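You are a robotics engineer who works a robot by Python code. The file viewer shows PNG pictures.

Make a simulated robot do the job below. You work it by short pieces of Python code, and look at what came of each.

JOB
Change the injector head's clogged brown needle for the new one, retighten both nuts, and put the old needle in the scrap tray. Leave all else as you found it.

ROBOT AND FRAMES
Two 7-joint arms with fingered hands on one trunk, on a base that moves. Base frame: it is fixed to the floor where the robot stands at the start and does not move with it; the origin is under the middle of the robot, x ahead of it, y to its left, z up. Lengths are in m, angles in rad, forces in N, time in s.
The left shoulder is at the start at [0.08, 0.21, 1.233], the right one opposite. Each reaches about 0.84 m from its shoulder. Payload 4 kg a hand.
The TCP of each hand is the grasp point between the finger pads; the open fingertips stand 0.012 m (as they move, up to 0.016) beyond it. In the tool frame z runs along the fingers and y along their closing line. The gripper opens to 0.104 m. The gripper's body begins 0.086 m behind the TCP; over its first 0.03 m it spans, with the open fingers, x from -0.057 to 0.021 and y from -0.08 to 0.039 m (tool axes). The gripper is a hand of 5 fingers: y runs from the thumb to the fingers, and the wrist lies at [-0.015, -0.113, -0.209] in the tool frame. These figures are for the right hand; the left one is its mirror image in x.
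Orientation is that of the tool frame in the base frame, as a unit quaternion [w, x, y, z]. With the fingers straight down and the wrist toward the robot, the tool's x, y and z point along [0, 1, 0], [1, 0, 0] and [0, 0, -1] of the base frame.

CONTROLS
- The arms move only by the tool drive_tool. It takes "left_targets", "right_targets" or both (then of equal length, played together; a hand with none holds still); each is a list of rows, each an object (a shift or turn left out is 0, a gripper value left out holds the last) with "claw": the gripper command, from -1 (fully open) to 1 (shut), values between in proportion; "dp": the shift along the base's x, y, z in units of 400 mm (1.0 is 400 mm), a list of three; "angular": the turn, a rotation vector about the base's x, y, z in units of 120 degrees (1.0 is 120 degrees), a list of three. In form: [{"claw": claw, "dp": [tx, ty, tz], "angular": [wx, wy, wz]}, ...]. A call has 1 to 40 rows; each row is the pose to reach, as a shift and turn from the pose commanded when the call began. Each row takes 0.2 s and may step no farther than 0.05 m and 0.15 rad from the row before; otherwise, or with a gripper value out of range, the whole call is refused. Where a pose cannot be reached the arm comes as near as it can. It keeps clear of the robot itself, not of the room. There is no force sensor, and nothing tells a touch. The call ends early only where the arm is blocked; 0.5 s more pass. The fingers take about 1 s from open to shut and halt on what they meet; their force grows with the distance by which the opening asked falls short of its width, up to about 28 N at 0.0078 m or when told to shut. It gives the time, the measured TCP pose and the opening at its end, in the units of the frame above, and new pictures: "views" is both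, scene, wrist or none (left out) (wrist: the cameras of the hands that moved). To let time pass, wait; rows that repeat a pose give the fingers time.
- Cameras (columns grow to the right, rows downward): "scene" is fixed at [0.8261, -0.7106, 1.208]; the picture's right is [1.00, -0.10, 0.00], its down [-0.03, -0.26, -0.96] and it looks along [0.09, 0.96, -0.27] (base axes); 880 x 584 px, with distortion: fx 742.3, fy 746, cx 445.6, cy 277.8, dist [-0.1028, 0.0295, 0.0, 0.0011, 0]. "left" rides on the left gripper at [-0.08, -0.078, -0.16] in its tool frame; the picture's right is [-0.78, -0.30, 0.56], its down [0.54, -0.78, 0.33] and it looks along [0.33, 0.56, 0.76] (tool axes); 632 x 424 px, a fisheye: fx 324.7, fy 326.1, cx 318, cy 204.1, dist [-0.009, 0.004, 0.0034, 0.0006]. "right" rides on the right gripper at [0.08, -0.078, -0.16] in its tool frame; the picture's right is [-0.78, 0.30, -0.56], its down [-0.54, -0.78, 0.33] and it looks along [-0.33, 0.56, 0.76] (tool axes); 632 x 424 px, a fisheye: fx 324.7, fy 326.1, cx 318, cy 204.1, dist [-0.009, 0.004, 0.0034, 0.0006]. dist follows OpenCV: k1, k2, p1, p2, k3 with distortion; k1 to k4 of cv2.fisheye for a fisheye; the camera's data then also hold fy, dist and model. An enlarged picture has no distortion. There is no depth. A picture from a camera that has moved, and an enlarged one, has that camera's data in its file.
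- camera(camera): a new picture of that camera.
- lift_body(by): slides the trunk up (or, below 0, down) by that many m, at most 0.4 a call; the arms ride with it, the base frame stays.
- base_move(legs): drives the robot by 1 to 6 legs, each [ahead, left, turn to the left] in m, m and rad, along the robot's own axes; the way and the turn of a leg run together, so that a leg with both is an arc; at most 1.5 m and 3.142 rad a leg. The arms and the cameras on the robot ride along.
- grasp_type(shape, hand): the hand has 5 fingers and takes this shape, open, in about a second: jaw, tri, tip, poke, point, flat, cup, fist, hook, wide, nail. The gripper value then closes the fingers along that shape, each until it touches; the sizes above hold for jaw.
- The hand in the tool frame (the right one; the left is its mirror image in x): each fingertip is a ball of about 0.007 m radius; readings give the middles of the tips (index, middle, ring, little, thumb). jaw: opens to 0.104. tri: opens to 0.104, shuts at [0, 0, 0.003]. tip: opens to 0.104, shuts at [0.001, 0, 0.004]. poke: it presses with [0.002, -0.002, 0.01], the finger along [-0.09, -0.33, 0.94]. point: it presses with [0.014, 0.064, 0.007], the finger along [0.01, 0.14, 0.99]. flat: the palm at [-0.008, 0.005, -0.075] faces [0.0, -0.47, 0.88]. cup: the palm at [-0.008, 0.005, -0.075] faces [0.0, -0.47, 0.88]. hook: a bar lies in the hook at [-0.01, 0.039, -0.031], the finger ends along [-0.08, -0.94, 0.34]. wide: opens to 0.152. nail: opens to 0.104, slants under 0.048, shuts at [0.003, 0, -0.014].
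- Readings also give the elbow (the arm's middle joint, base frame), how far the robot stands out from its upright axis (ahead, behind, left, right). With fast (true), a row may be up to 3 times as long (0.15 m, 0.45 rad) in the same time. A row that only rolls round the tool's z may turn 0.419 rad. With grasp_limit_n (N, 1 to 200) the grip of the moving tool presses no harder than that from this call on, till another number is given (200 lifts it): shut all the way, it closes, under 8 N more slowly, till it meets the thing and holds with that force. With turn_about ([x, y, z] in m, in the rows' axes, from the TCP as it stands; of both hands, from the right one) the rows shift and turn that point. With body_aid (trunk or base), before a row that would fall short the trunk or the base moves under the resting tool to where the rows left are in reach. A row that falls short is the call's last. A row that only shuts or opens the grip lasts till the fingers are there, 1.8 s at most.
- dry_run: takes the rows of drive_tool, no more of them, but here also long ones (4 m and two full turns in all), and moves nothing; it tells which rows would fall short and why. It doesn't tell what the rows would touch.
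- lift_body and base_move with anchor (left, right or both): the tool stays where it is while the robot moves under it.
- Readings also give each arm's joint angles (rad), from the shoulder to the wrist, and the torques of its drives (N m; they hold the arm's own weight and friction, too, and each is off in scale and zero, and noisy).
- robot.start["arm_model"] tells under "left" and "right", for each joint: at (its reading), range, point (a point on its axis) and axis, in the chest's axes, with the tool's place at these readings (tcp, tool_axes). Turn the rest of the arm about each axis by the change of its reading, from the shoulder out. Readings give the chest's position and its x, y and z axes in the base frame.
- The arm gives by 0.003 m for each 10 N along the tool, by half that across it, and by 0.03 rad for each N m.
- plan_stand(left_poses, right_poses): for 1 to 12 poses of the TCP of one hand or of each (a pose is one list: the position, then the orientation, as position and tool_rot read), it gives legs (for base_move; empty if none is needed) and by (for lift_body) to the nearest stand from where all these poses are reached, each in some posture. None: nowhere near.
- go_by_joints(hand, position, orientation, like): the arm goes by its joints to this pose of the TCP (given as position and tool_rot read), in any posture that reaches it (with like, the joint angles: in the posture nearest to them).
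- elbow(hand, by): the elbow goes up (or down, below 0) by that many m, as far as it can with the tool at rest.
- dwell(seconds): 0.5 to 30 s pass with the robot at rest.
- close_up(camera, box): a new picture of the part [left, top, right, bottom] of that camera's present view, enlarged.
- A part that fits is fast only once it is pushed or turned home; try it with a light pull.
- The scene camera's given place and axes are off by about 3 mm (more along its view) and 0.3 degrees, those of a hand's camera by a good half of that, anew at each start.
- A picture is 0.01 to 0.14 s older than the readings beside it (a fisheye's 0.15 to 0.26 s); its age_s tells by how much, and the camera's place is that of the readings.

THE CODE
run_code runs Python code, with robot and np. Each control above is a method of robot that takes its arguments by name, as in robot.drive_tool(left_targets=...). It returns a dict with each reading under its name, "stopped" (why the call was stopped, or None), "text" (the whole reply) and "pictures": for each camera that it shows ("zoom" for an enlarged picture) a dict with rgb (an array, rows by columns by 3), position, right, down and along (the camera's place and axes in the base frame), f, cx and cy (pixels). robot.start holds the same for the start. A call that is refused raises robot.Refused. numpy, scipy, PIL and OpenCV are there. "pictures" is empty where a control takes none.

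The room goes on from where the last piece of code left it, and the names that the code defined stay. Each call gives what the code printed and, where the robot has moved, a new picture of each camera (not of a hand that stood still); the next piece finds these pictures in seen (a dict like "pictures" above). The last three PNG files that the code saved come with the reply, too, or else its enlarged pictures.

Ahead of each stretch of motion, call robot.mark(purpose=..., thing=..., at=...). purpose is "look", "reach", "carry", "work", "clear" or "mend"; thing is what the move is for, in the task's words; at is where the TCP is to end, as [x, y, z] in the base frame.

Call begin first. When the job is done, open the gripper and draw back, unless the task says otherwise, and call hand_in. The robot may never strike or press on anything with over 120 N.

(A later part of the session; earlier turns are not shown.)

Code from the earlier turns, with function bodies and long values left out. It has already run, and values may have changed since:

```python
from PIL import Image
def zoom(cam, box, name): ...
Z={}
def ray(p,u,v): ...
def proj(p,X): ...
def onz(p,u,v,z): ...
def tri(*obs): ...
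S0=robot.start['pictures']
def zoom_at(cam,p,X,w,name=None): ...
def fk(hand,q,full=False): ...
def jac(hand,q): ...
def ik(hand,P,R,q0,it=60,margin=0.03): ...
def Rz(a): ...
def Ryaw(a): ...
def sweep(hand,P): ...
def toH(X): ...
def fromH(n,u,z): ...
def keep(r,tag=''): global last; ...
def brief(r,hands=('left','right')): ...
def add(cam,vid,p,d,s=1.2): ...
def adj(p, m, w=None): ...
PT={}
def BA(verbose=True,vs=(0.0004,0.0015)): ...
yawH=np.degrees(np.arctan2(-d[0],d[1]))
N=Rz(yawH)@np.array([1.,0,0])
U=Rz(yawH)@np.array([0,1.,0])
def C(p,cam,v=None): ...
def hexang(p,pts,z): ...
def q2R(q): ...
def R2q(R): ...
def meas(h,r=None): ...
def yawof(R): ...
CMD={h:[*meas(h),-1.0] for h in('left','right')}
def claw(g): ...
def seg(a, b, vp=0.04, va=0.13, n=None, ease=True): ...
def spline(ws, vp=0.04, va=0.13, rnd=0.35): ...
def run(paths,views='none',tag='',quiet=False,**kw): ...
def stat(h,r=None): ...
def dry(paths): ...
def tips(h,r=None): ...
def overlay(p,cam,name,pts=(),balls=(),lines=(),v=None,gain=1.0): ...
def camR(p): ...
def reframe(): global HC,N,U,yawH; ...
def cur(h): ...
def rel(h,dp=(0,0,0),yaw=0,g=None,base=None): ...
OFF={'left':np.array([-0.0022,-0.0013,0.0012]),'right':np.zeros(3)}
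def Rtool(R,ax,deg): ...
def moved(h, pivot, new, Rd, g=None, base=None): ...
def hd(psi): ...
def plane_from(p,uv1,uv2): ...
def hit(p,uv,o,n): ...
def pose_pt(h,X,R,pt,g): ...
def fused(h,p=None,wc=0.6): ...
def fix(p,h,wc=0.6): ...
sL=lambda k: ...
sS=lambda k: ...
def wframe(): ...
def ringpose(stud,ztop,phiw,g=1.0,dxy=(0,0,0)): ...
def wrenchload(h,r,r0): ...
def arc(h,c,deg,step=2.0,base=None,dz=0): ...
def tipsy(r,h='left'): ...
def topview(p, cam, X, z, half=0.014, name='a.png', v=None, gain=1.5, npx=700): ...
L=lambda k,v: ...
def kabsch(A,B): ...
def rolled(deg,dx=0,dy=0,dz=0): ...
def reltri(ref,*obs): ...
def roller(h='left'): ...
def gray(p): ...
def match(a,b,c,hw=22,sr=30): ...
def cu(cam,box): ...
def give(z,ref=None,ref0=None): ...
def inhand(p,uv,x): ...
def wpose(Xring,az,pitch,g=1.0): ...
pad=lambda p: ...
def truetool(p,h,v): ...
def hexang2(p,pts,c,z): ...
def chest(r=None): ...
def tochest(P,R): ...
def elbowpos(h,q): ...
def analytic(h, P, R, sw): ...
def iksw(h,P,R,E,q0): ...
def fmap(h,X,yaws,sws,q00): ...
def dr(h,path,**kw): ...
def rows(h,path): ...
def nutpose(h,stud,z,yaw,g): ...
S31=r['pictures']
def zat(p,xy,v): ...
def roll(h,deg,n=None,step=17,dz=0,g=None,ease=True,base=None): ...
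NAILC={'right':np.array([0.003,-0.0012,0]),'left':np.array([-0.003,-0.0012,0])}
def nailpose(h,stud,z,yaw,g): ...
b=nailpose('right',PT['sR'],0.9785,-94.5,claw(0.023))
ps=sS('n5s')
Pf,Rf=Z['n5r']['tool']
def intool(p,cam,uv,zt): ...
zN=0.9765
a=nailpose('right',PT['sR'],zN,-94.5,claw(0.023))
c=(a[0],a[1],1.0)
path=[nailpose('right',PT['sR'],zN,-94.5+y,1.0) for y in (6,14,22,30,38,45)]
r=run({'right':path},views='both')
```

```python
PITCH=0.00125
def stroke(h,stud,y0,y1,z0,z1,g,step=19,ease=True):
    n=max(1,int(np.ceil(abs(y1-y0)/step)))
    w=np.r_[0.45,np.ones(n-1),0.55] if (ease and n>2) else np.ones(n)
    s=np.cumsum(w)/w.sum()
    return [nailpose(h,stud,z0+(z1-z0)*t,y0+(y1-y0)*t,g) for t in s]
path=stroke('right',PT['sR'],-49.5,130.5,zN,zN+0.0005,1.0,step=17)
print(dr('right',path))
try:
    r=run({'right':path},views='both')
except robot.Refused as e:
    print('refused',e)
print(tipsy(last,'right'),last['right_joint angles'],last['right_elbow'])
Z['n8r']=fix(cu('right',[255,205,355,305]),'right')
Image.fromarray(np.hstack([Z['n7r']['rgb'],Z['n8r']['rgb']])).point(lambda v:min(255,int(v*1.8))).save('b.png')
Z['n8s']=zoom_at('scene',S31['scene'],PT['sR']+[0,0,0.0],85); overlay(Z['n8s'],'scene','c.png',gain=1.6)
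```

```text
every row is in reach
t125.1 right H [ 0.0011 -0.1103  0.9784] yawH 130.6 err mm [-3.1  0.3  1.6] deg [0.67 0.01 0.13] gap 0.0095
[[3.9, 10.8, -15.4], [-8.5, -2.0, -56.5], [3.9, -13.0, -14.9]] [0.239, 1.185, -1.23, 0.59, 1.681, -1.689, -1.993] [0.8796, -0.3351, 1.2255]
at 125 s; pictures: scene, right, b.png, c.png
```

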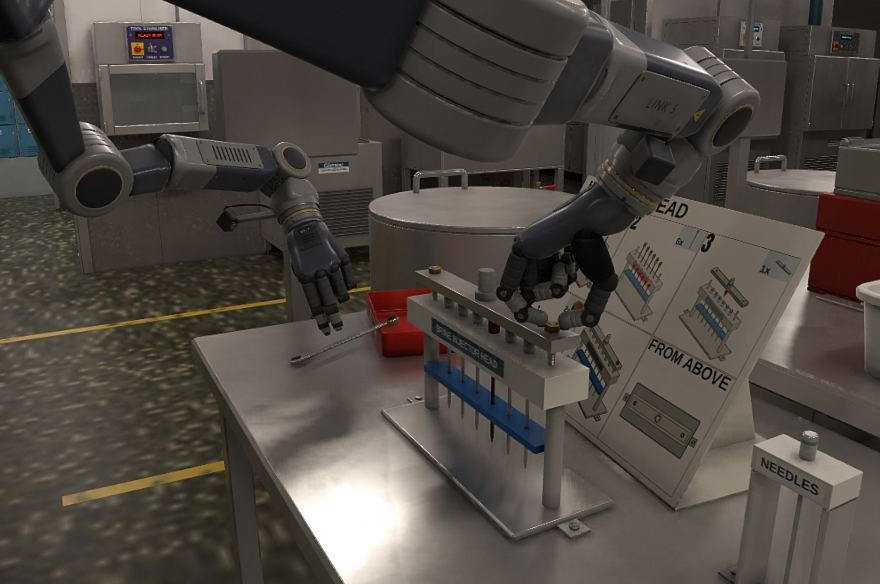

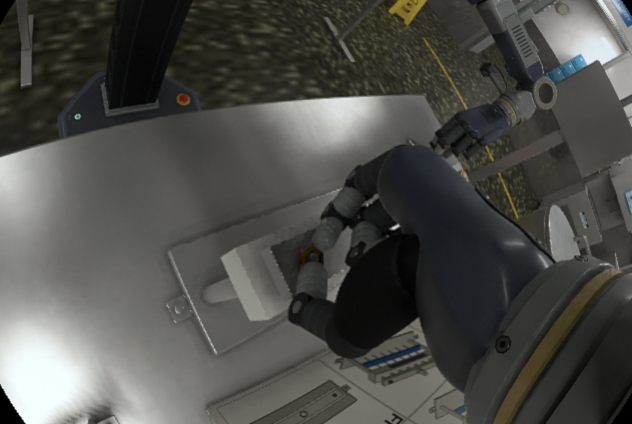

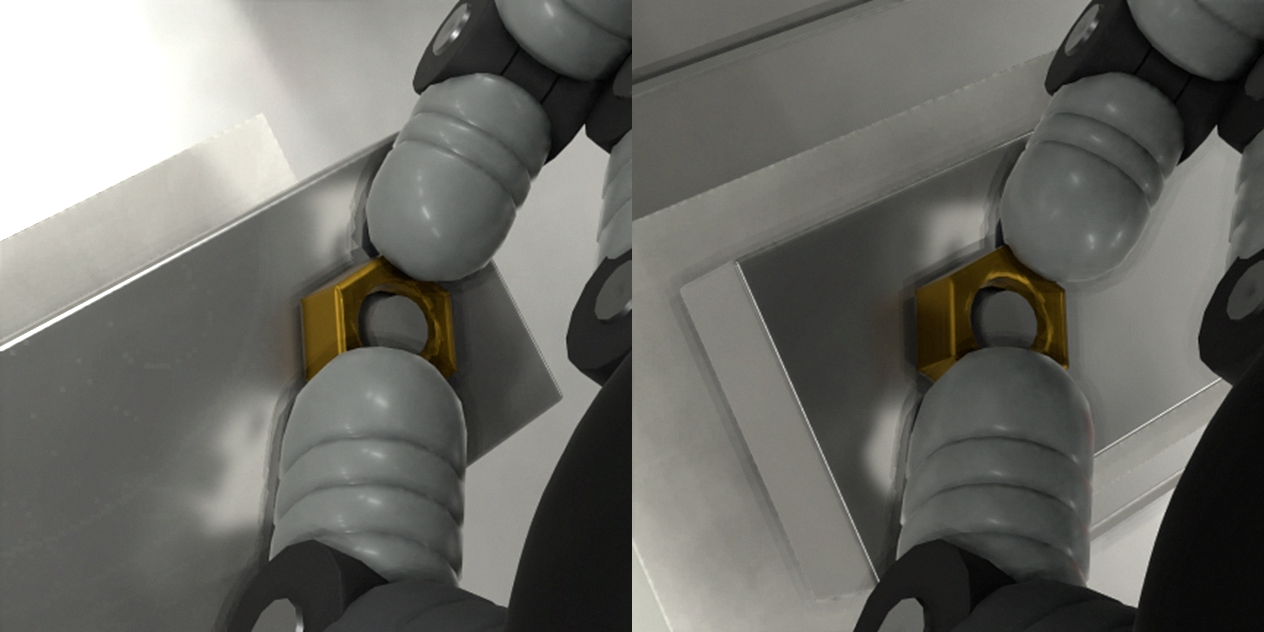

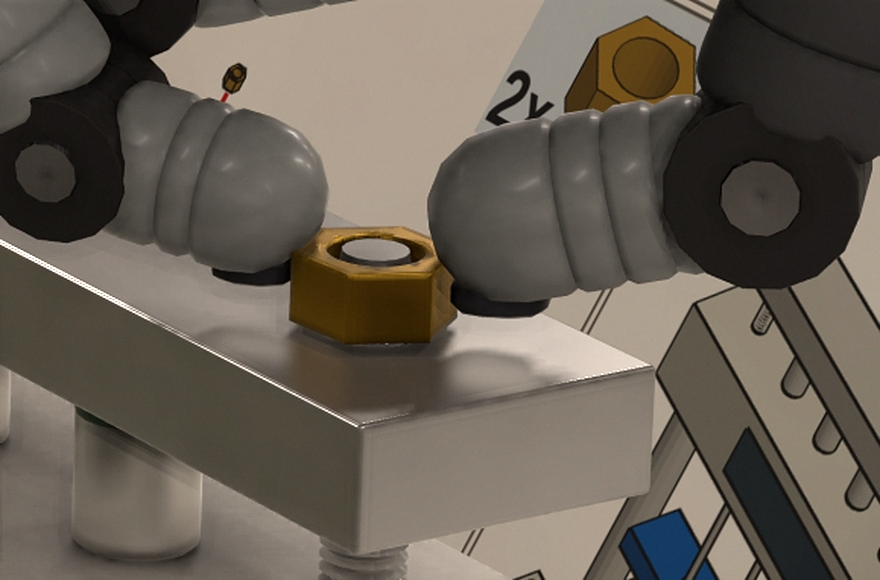

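```python
for k,uv,dz in (('n6r',(396,324),0.9772),('n7r',(393,321),0.9772),('n8r',(372,317),0.9782)):
    print(k,intool(Z[k],'right',uv,dz-PT['sR'][2]))
CEN={'R':PT['sR']-0.0005*N-0.0005*U}
Y0,Y1=-109.5,130.5; OPEN=claw(0.023)
turnR=280
def cycle(h,stud,z0,sgn=1,ya=None,yb=None,views='none',dzs=None):
    # open, swing back, shut, turn.  sgn=+1 unscrews
    ya=Y0 if ya is None else ya; yb=Y1 if yb is None else yb
    s,e=(ya,yb) if sgn>0 else (yb,ya)
    P,R,_=CMD[h]; yn=(yawof(R)-yawH-e+180)%360-180+e; zn=P[2]+OFF[h][2]
    path=[(P,R,OPEN)]+stroke(h,stud,yn,s,zn,z0,OPEN,step=22)
    path+=[(path[-1][0],path[-1][1],1.0)]
    r=run({h:path},quiet=True); g0=r[h+'_finger_gap']
    r=run({h:stroke(h,stud,s,e,z0,z0+(PITCH*(e-s)/360 if dzs is None else dzs),1.0,step=20)},quiet=True,views=views)
    print('t',r['time'],'gap',g0,r[h+'_finger_gap'],'tips',tipsy(r,h)[0],tipsy(r,h)[2],'elbow',toH(r[h+'_elbow']))
    return r
ims=[]
def zgrip(turn): return 0.9750+PITCH*turn/360
for i in range(2):
    cycle('right',CEN['R'],zgrip(turnR)); turnR+=240
    ims.append(cu('right',[255,205,355,305])['rgb'])
Image.fromarray(np.hstack(ims)).point(lambda v:min(255,int(v*1.8))).save('b.png')
Z['n9s']=zoom_at('scene',S31['scene'],PT['sR']+[0,0,0.0],85); overlay(Z['n9s'],'scene','c.png',gain=1.6)
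```

```text
n6r [ 0.0036 -0.001  -0.0107]
n7r [ 0.004  -0.0009 -0.0107]
n8r [ 0.0057 -0.0012 -0.0097]
t 134.5 gap 0.0092 0.0085 tips [4.7, 10.0, -12.9] [3.1, -12.7, -14.8] elbow [-0.1835 -0.3036  1.2613]
t 143.7 gap 0.0094 0.0072 tips [4.0, 10.5, -12.8] [3.2, -14.3, -14.8] elbow [-0.1852 -0.3084  1.2638]
at 144 s; pictures: scene, b.png, c.png
```

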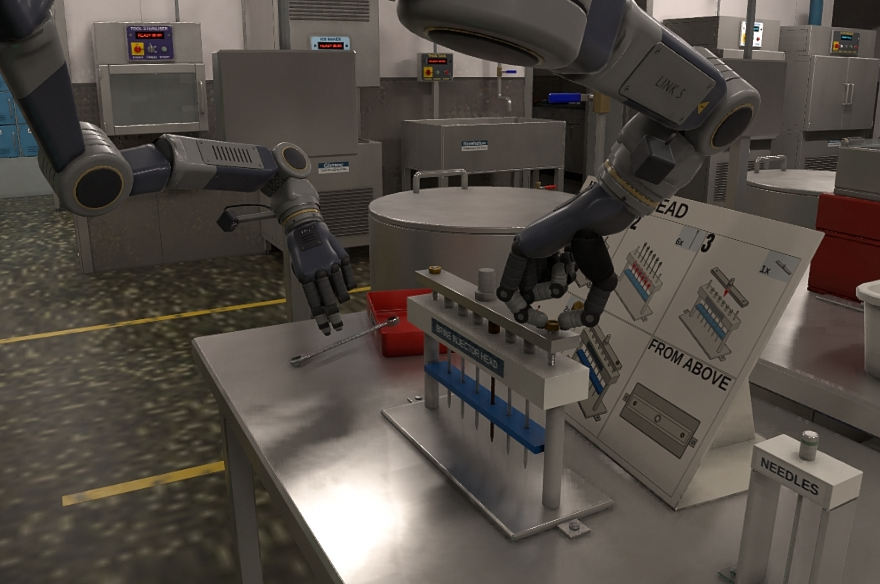

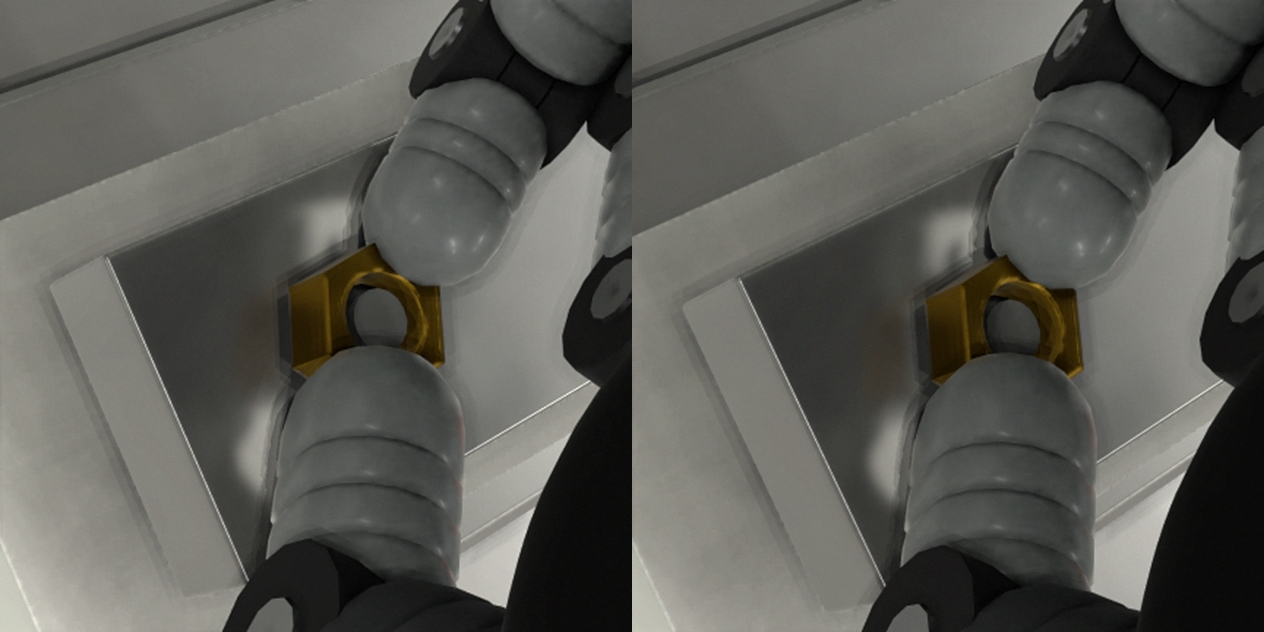

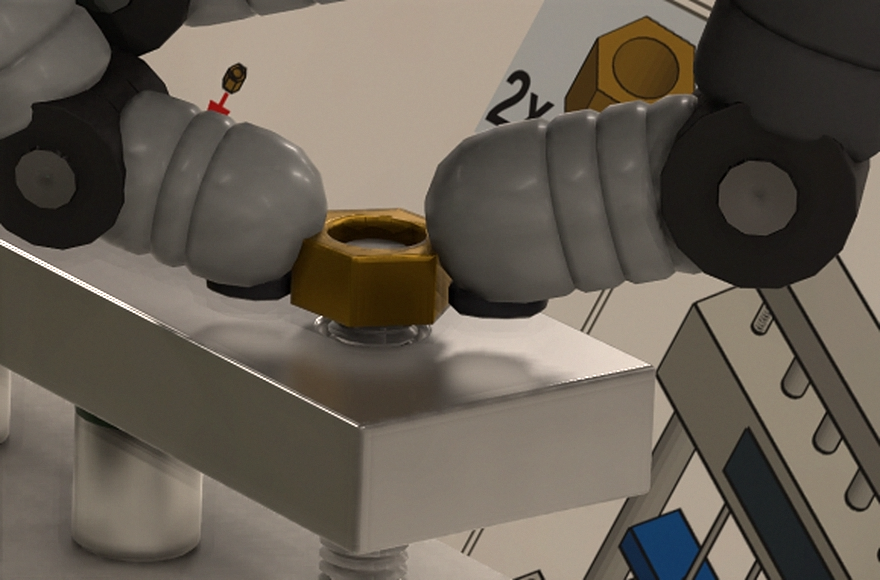

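```python
def brass(p):
    im=p['rgb'].astype(float); r_,g_,b_=im[...,0],im[...,1],im[...,2]
    return (b_<0.45*r_)&(g_>0.5*r_)&(g_<0.85*r_)&(r_>25)
def nutheight(stud,p=None,w=60):
    # height of the nut's lower edge, from the scene camera, at the point nearest the camera
    p=p or zoom_at('scene',S0['scene'],stud,w); q=C(p,'scene'); m=brass(p)
    u,v=proj(q,stud); sc_=p['f']/np.linalg.norm(stud-q['position'])
    cols=m[:,int(u-0.002*sc_):int(u+0.002*sc_)]; frac=cols.mean(1); frac[:int(v-0.012*sc_) if v>0.012*sc_ else 0]=0; frac[int(v+0.016*sc_):]=0
    ys=np.where(frac>0.5)[0]
    if not len(ys): return None,p
    d=(q['position']-stud)*[1,1,0]; d/=np.linalg.norm(d)
    return round((zat(q,stud+0.0068*d,ys.max()+0.5)[0]-0.9803)*1000,2),p
print(turnR,nutheight(PT['sR'])[0],turnR*1.25/360)
ims=[]
for i in range(3):
    cycle('right',CEN['R'],zgrip(turnR),dzs=0.0018 if i==2 else None); turnR+=240
    hgt,p=nutheight(PT['sR']); print(turnR,hgt,round(turnR*1.25/360,2)); ims.append(p['rgb'][100:500,200:680])
    if abs(hgt-turnR*1.25/360)>0.7: break
Image.fromarray(np.hstack(ims)).point(lambda v:min(255,int(v*1.6))).save('b.png')
```

```text
760 2.8 2.638888888888889
t 153.3 gap 0.0084 0.0087 tips [3.1, 11.1, -14.0] [3.3, -12.9, -16.3] elbow [-0.1849 -0.3045  1.2557]
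1000 3.7 3.47
t 163.5 gap 0.0085 0.0075 tips [4.1, 9.2, -13.5] [2.8, -13.3, -15.5] elbow [-0.1875 -0.3044  1.2598]
1240 4.5 4.31
t 172.7 gap 0.0097 0.0089 tips [3.8, 10.0, -13.5] [2.4, -12.6, -15.2] elbow [-0.1835 -0.3096  1.2653]
1480 5.1 5.14
at 173 s; pictures: scene, right, b.png
```

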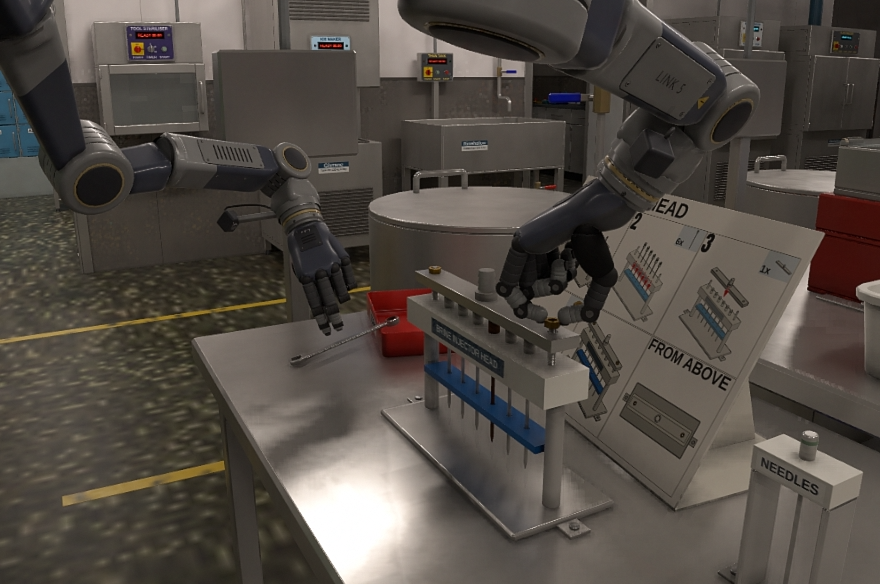

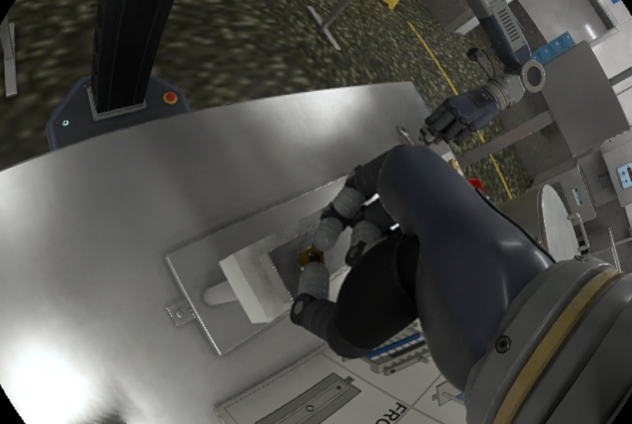

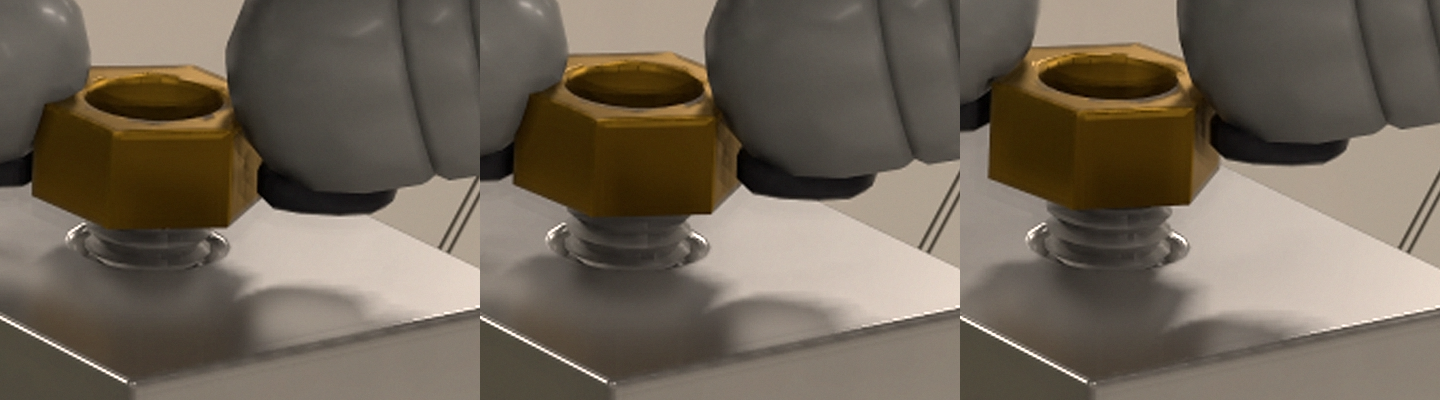

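```python
ims=[]
for i in range(2):
    cycle('right',CEN['R'],zgrip(turnR)-0.0004,dzs=0.0014); turnR+=240
    hgt,p=nutheight(PT['sR']); print(turnR,hgt,round(turnR*1.25/360,2)); ims.append(p['rgb'][50:450,150:700])
    if abs(hgt-turnR*1.25/360-0.1)>0.45: break
Image.fromarray(np.hstack(ims)).point(lambda v:min(255,int(v*1.6))).save('b.png')
```

```text
t 181.8 gap 0.0104 0.0092 tips [2.3, 10.8, -13.7] [1.9, -14.1, -15.1] elbow [-0.187  -0.3072  1.259 ]
1720 5.1 5.97
at 182 s; pictures: scene, b.png
```

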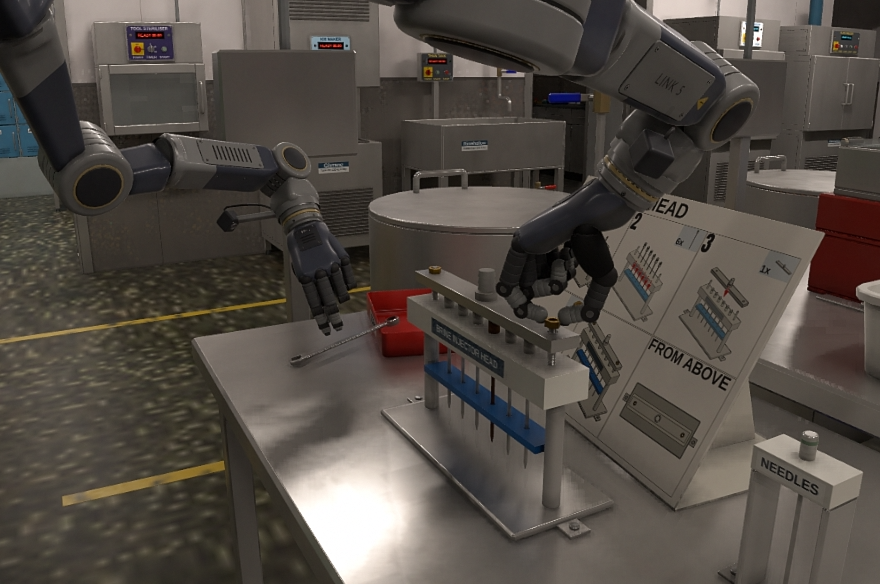

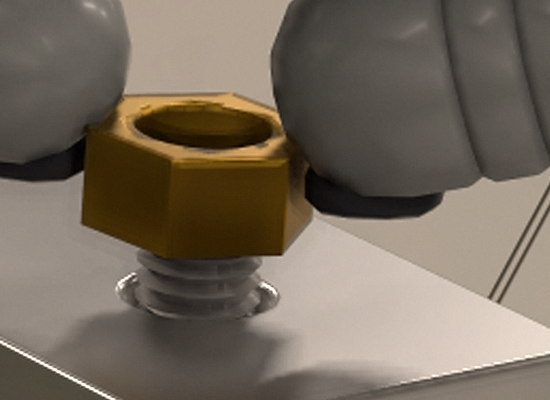

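```python
P,R,_=CMD['right']
a=nailpose('right',CEN['R'],0.9777,Y1,claw(0.018))
r=run({'right':[(P,R,claw(0.018)),a,a,(a[0],a[1],1.0)]},grasp_limit_n=5); print(tipsy(r,'right'))
h0,p0=nutheight(PT['sR'])
robot.mark(purpose='carry',thing='right nut',at=[float(PT['sR'][0]),float(PT['sR'][1]),0.986])
r=run({'right':[rel('right',[0,0,z]) for z in (0.002,0.004,0.006)]}); print(tipsy(r,'right'))
h1,p1=nutheight(PT['sR']); print(h0,h1)
Image.fromarray(np.hstack([p0['rgb'][0:450,150:700],p1['rgb'][0:450,150:700]])).point(lambda v:min(255,int(v*1.6))).save('b.png')
```

```text
t184.3 right H [ 0.001 -0.113  0.978] yawH 130.4 err mm [-1.9 -1.6  0.5] deg [ 0.14  0.22 -0.13] gap 0.0095
[[3.5, 10.5, -14.2], [-8.6, -3.9, -51.6], [2.6, -12.6, -15.9]]
t185.2 right H [ 0.0008 -0.1125  0.984 ] yawH 130.4 err mm [-2.3 -1.2  0.5] deg [ 0.14  0.22 -0.13] gap 0.0085
[[2.6, 10.9, -14.5], [-9.6, -2.3, -56.7], [2.2, -12.7, -15.4]]
5.0 10.8
at 185 s; pictures: scene, b.png
```

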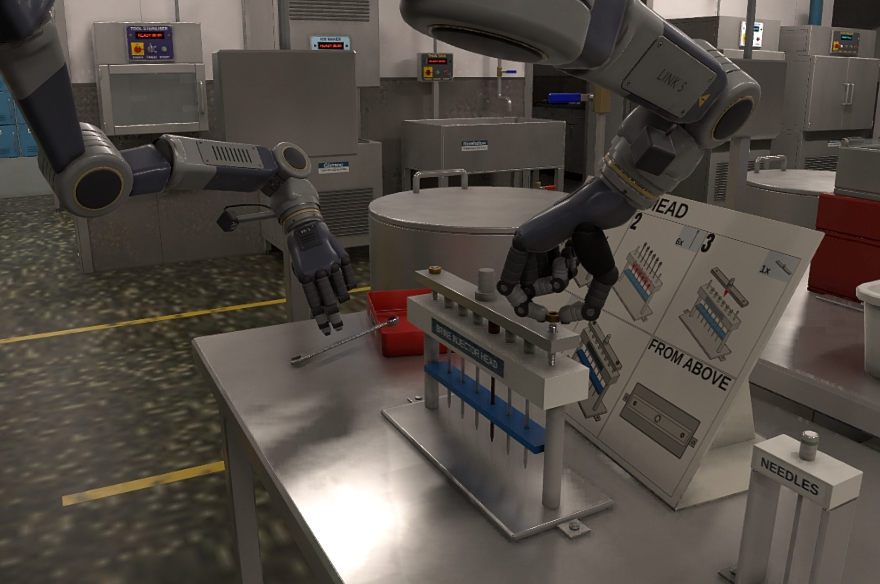

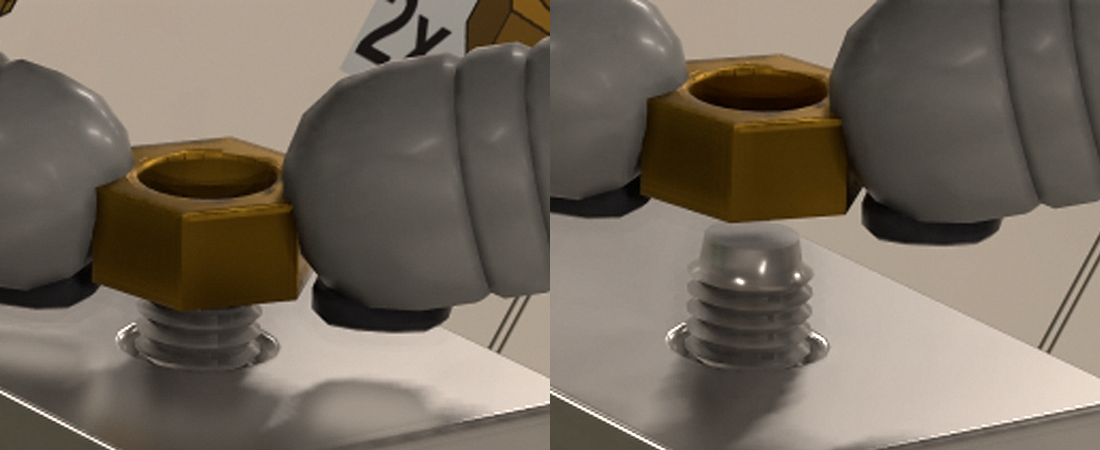

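```python
NUTR=fromH(-0.115,-0.235,0)
r=keep(robot.grasp_type(shape='nail',hand='left')); CMD['left'][2]=-1.0
eR=nailpose('right',NUTR,0.806,10,1.0)
w0=rel('right',[0,0,0.02]); w1=nailpose('right',fromH(-0.075,-0.2,0),0.99,75,1.0); w2=nailpose('right',NUTR,0.85,15,1.0)
pathR=spline([cur('right'),w0,w1,w2,eR],vp=0.035,va=0.14,rnd=0.4)
eL=nailpose('left',PT['sL'],0.992,-99,claw(0.023))
w0=rel('left',[-0.005,0,0.05],g=claw(0.07)); w1=(fromH(-0.03,0.2,1.02),Ryaw(yawH-99),claw(0.035)); w2=nailpose('left',PT['sL'],1.012,-99,claw(0.023))
pathL=spline([cur('left'),w0,w1,w2,eL],vp=0.035,va=0.12,rnd=0.4)
print(len(pathR),len(pathL))
n=max(len(pathL),len(pathR)); pathL=[cur('left')]*(n-len(pathL))+pathL
r=robot.dry_run(left_targets=rows('left',pad(pathL)),right_targets=rows('right',pad(pathR))); print(r['text'])
```

```text
19 12
every row is in reach
left fingertips at the last pose, as now bent (base frame): [[0.916, 0.066, 0.989], [0.911, 0.128, 1.038], [0.926, 0.134, 1.047], [0.936, 0.138, 1.054], [0.889, 0.179, 0.99]]
right fingertips at the last pose, as now bent (base frame): [[0.938, -0.239, 0.82], [0.933, -0.257, 0.863], [0.939, -0.272, 0.87], [0.945, -0.281, 0.875], [0.919, -0.253, 0.821]]
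at 186 s; pictures: scene, left
```

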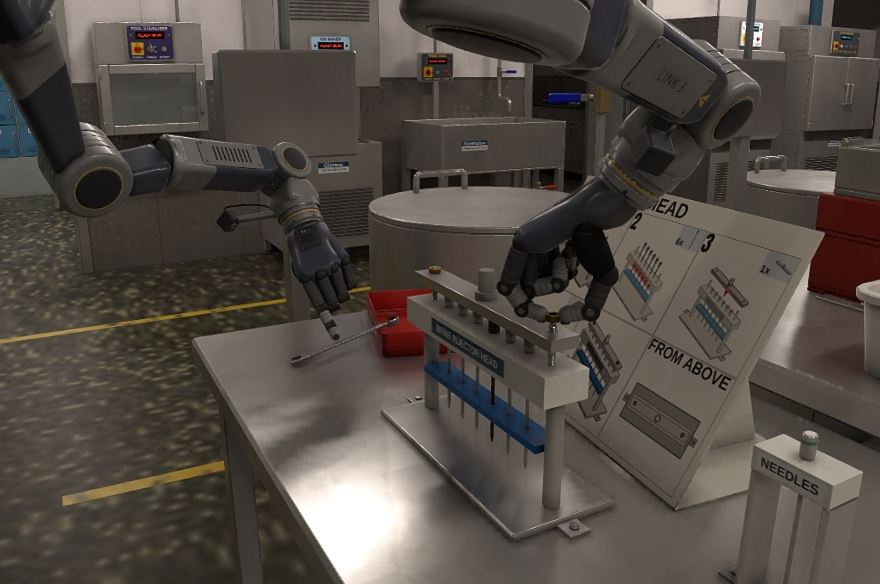

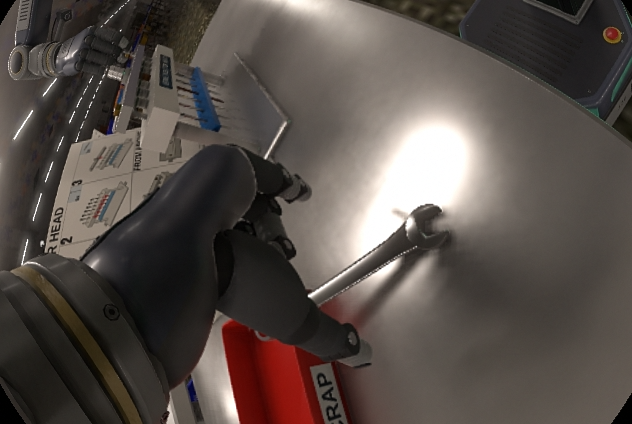

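```python
robot.mark(purpose='carry',thing='right nut to the table (left hand reaches for the left nut)',at=[float(NUTR[0]),float(NUTR[1]),0.795])
r=run({'left':pathL,'right':pathR},views='both')
print(tipsy(r,'right'),tipsy(r,'left'),r['right_joint angles'],r['left_joint angles'])
S40=r['pictures']
Z['m1r']=fix(zoom('right',[255,205,355,305],'a.png'),'right')
Z['m1l']=fix(zoom('left',[262,205,372,315],'b.png'),'left')
Z['m1s']=zoom_at('scene',S40['scene'],PT['sL']+[0,0,0.004],75); overlay(Z['m1s'],'scene','c.png',gain=1.6)
```

```text
t191.3 left H [0.0035 0.1141 0.9923] yawH -98.9 err mm [-2.  -0.2  1.6] deg [-0.01  0.11  0.11] gap 0.0234
t191.3 right H [-0.1129 -0.2369  0.8067] yawH 9.8 err mm [-2.1  0.4  0.9] deg [-0.3   0.17 -0.2 ] gap 0.0085
[[2.6, 10.9, -14.5], [-9.6, -2.3, -56.7], [2.6, -13.3, -14.1]] [[-3.1, 19.2, -14.1], [8.9, -3.8, -47.1], [-2.4, -19.6, -14.9]] [1.604, 0.627, -2.135, 1.531, 0.312, -0.602, 0.382] [0.405, 0.881, -0.759, 1.031, 1.211, -1.634, -1.4]
at 191 s; pictures: scene, right, left, a.png, b.png, c.png
```

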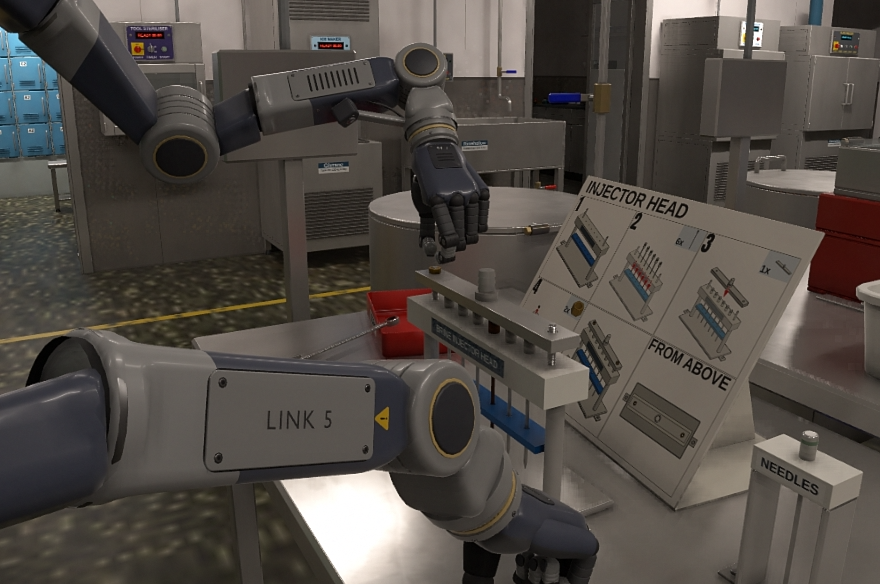

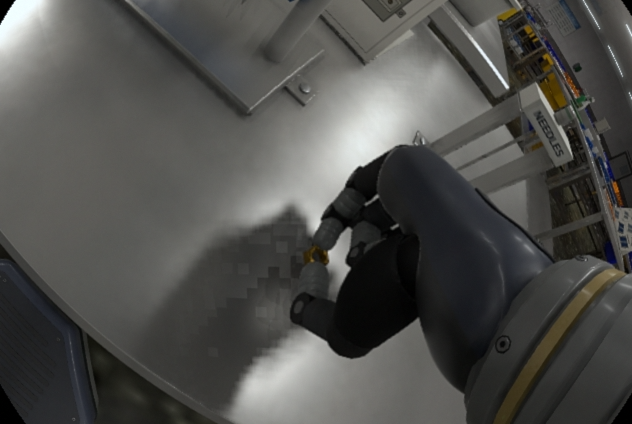

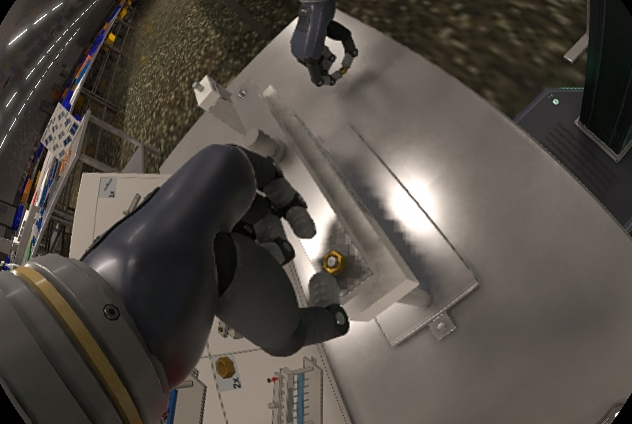

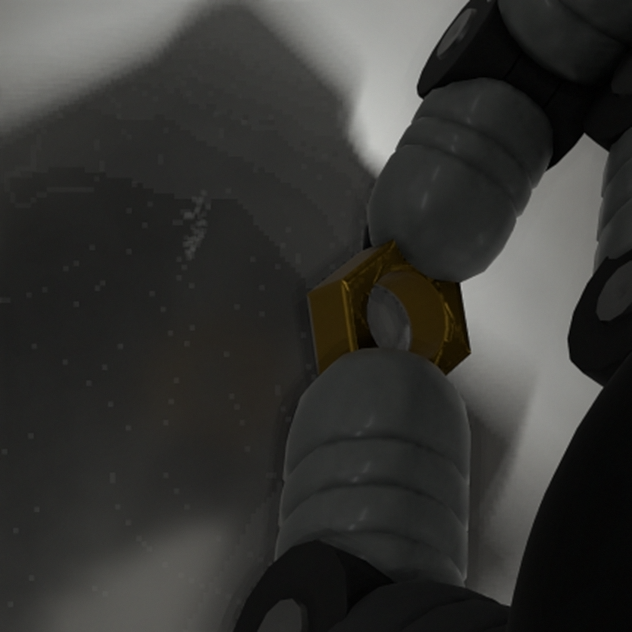

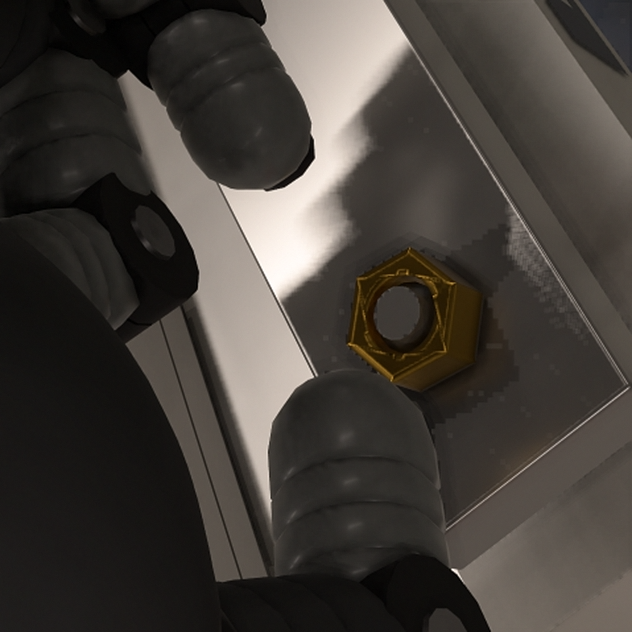

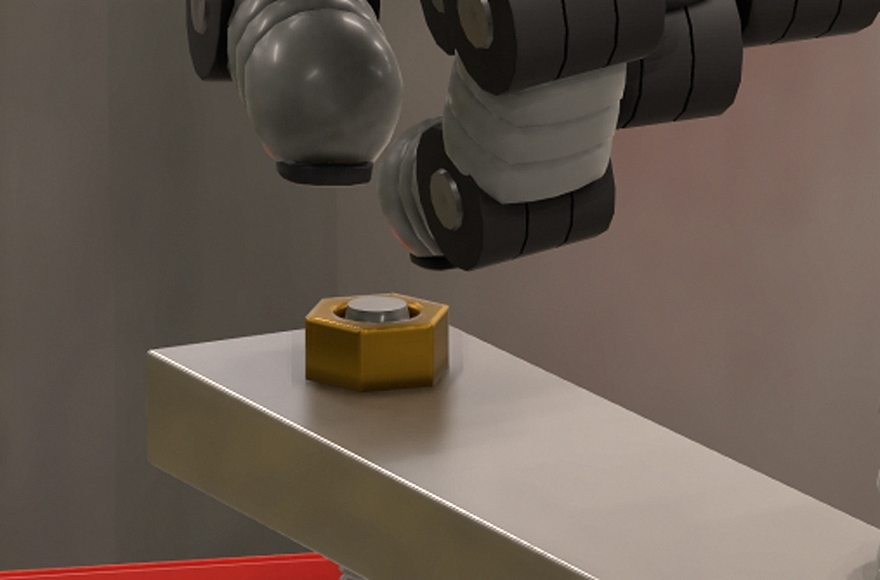

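```python
Pf,Rf=Z['m1l']['tool']; ps=sS('m1s')
print((Pf-CMD['left'][0])*1000)
print('stud',intool(Z['m1l'],'left',(396,312),Pf[2]-PT['sL'][2]),'index',intool(Z['m1l'],'left',(247,124),-0.0141),'thumb',intool(Z['m1l'],'left',(353,452),-0.0149))
print('thumb nail',zat(ps,Pf+Rf@np.array([-0.003,-0.0135,0]),186),'index nail',zat(ps,Pf+Rf@np.array([-0.003,0.018,0]),270), 'stud px',proj(ps,PT['sL']))
c=onz(sL('m1l'),396,312,PT['sL'][2])
print(hexang2(sL('m1l'),[(409,247),(458,282),(446,351),(392,380),(347,345),(356,277)],c,0.9875))
```

```text
[-2.5436 -0.7025  1.2286]
stud [-0.0034 -0.0008  0.0033] index [-0.0026  0.019  -0.0141] thumb [-0.0026 -0.0197 -0.0149]
thumb nail (np.float64(0.9978999999999958), np.float64(336.604600382915)) index nail (np.float64(0.9966999999999959), np.float64(438.6774123806417)) stud px [377.7045 304.2694]
(np.float64(49.852239704743596), array([0.0075, 0.0076, 0.0072, 0.0072, 0.0076, 0.0077]))
at 191 s; pictures: none, as the robot has not moved
```

```python
robot.mark(purpose='carry',thing='right nut onto the table (left hand grips the left nut)',at=[float(NUTR[0]),float(NUTR[1]),0.795])
a=nailpose('right',NUTR,0.7947,10,1.0); o=(a[0],a[1],claw(0.022)); u_=(a[0]+[0,0,0.025],a[1],claw(0.024))
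pathR=seg(cur('right'),a,n=3)+[a,o,o,o]+seg(o,u_,n=3)
CEN['L']=PT['sL'].copy()
b=nailpose('left',CEN['L'],0.9776,-100,claw(0.023))
pathL=seg(cur('left'),b,n=4)+[b]*3+[(b[0],b[1],1.0)]*3
r=run({'left':pathL,'right':pathR},views='both',grasp_limit_n=5)
print(tipsy(r,'left'))
Z['m2r']=fix(zoom('right',[245,215,345,315],'a.png'),'right')
Z['m2l']=fix(zoom('left',[267,205,367,305],'b.png'),'left')
Z['m2s']=zoom_at('scene',S40['scene'],PT['sL']+[0,0,0.0],75); overlay(Z['m2s'],'scene','c.png',gain=1.6)
```

```text
t194.5 left H [0.0026 0.1142 0.9779] yawH -99.8 err mm [-2.9 -0.3  1.6] deg [-0.14  0.22  0.19] gap 0.009
t194.5 right H [-0.1145 -0.2394  0.8194] yawH 9.8 err mm [-2.6 -2.5 -0.1] deg [-0.3   0.17 -0.2 ] gap 0.0234
[[-3.1, 11.3, -13.4], [8.9, -3.8, -47.1], [-2.5, -12.4, -14.8]]
at 194 s; pictures: scene, right, left, a.png, b.png, c.png
```

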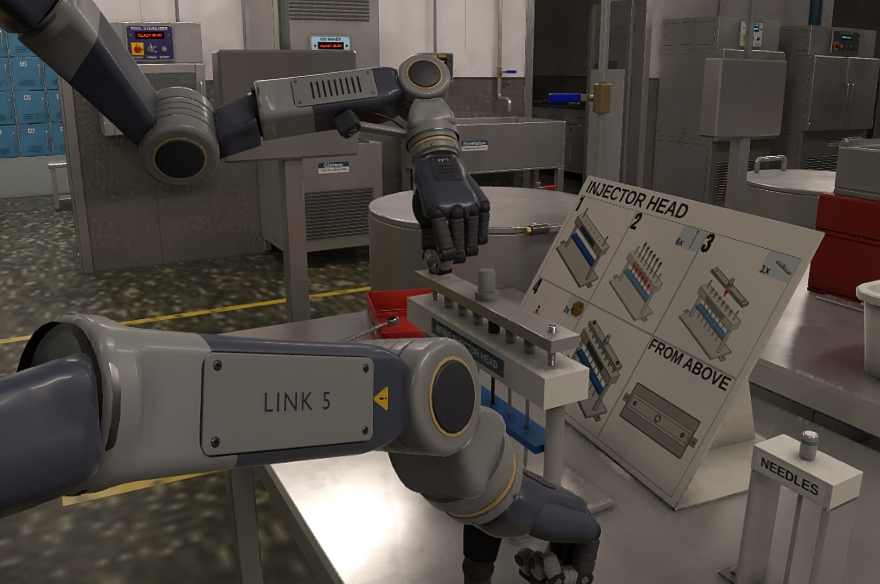

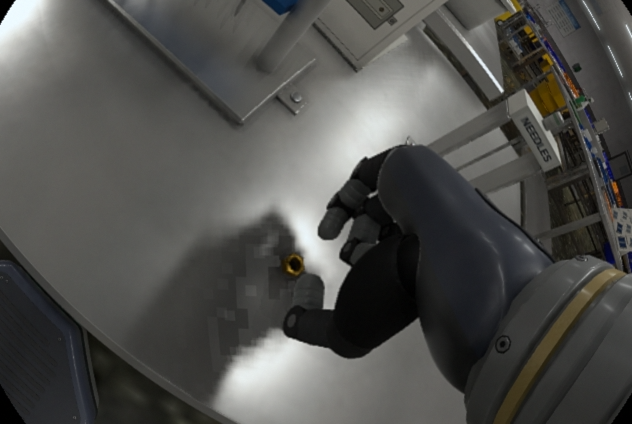

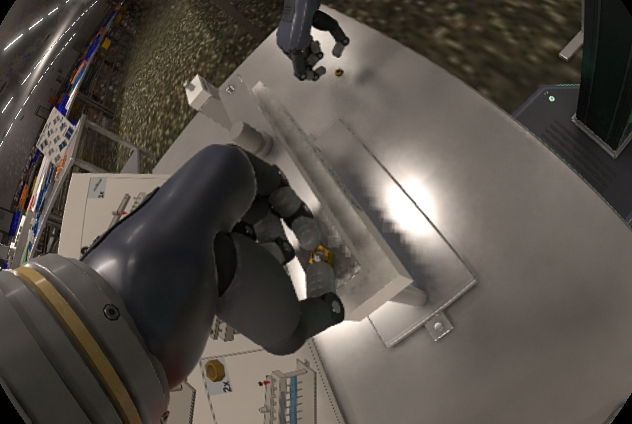

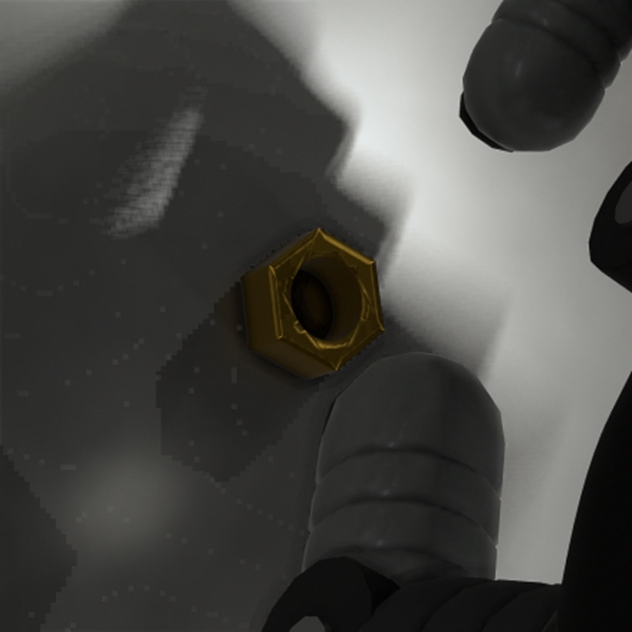

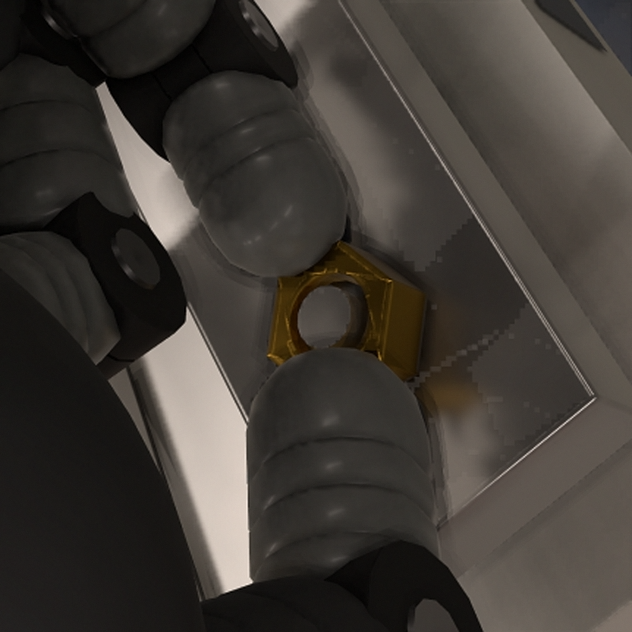

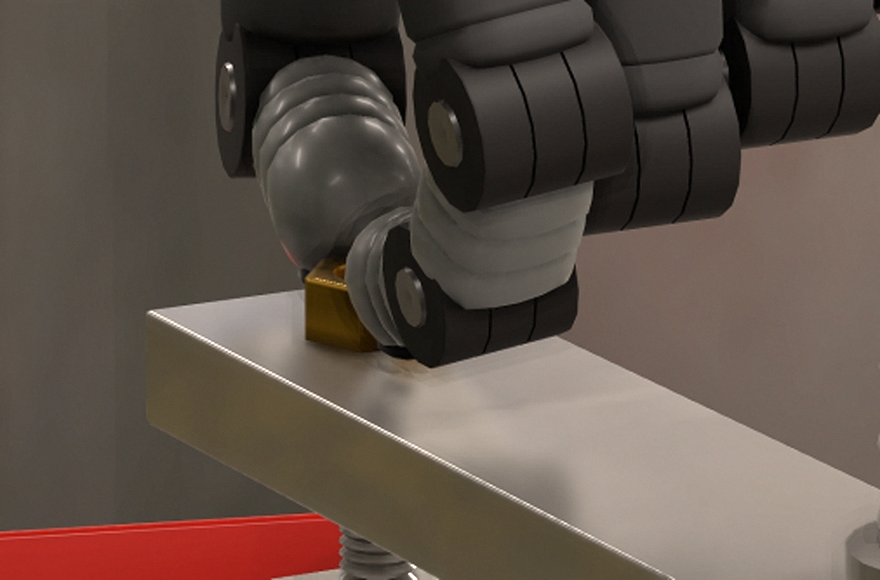

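```python
robot.mark(purpose='work',thing='left nut',at=[float(PT['sL'][0]),float(PT['sL'][1]),0.978])
path=stroke('left',CEN['L'],-100,110,0.9776,0.9780,1.0,step=18)
t=dr('left',path+stroke('left',CEN['L'],110,-130,0.978,0.978,1.0,step=22)); print(t)
if t.startswith('every'):
    r=run({'left':path},views='both'); turnL=50+210
    print(tipsy(r),r['left_joint angles'],toH(r['left_elbow']))
    Z['m3l']=fix(cu('left',[267,205,367,305]),'left')
    Image.fromarray(np.hstack([Z['m2l']['rgb'],Z['m3l']['rgb']])).point(lambda v:min(255,int(v*1.6))).save('b.png')
    hgt,p=nutheight(PT['sL']); print(hgt-0.9,turnL*1.25/360); overlay(p,'scene','c.png',gain=1.6)
```

```text
every row is in reach
t197.9 left H [-0.0029  0.1148  0.9797] yawH 110.4 err mm [-2.  -1.3  3. ] deg [ 0.7  -0.22  0.37] gap 0.0076
[[-4.4, 10.1, -11.7], [9.1, -3.2, -56.8], [-2.4, -12.4, -15.1]] [-0.565, 0.901, 0.407, 0.817, -0.892, -2.019, 2.059] [-0.267   0.0837  1.141 ]
0.6 0.9027777777777778
at 198 s; pictures: scene, left, b.png, c.png
```

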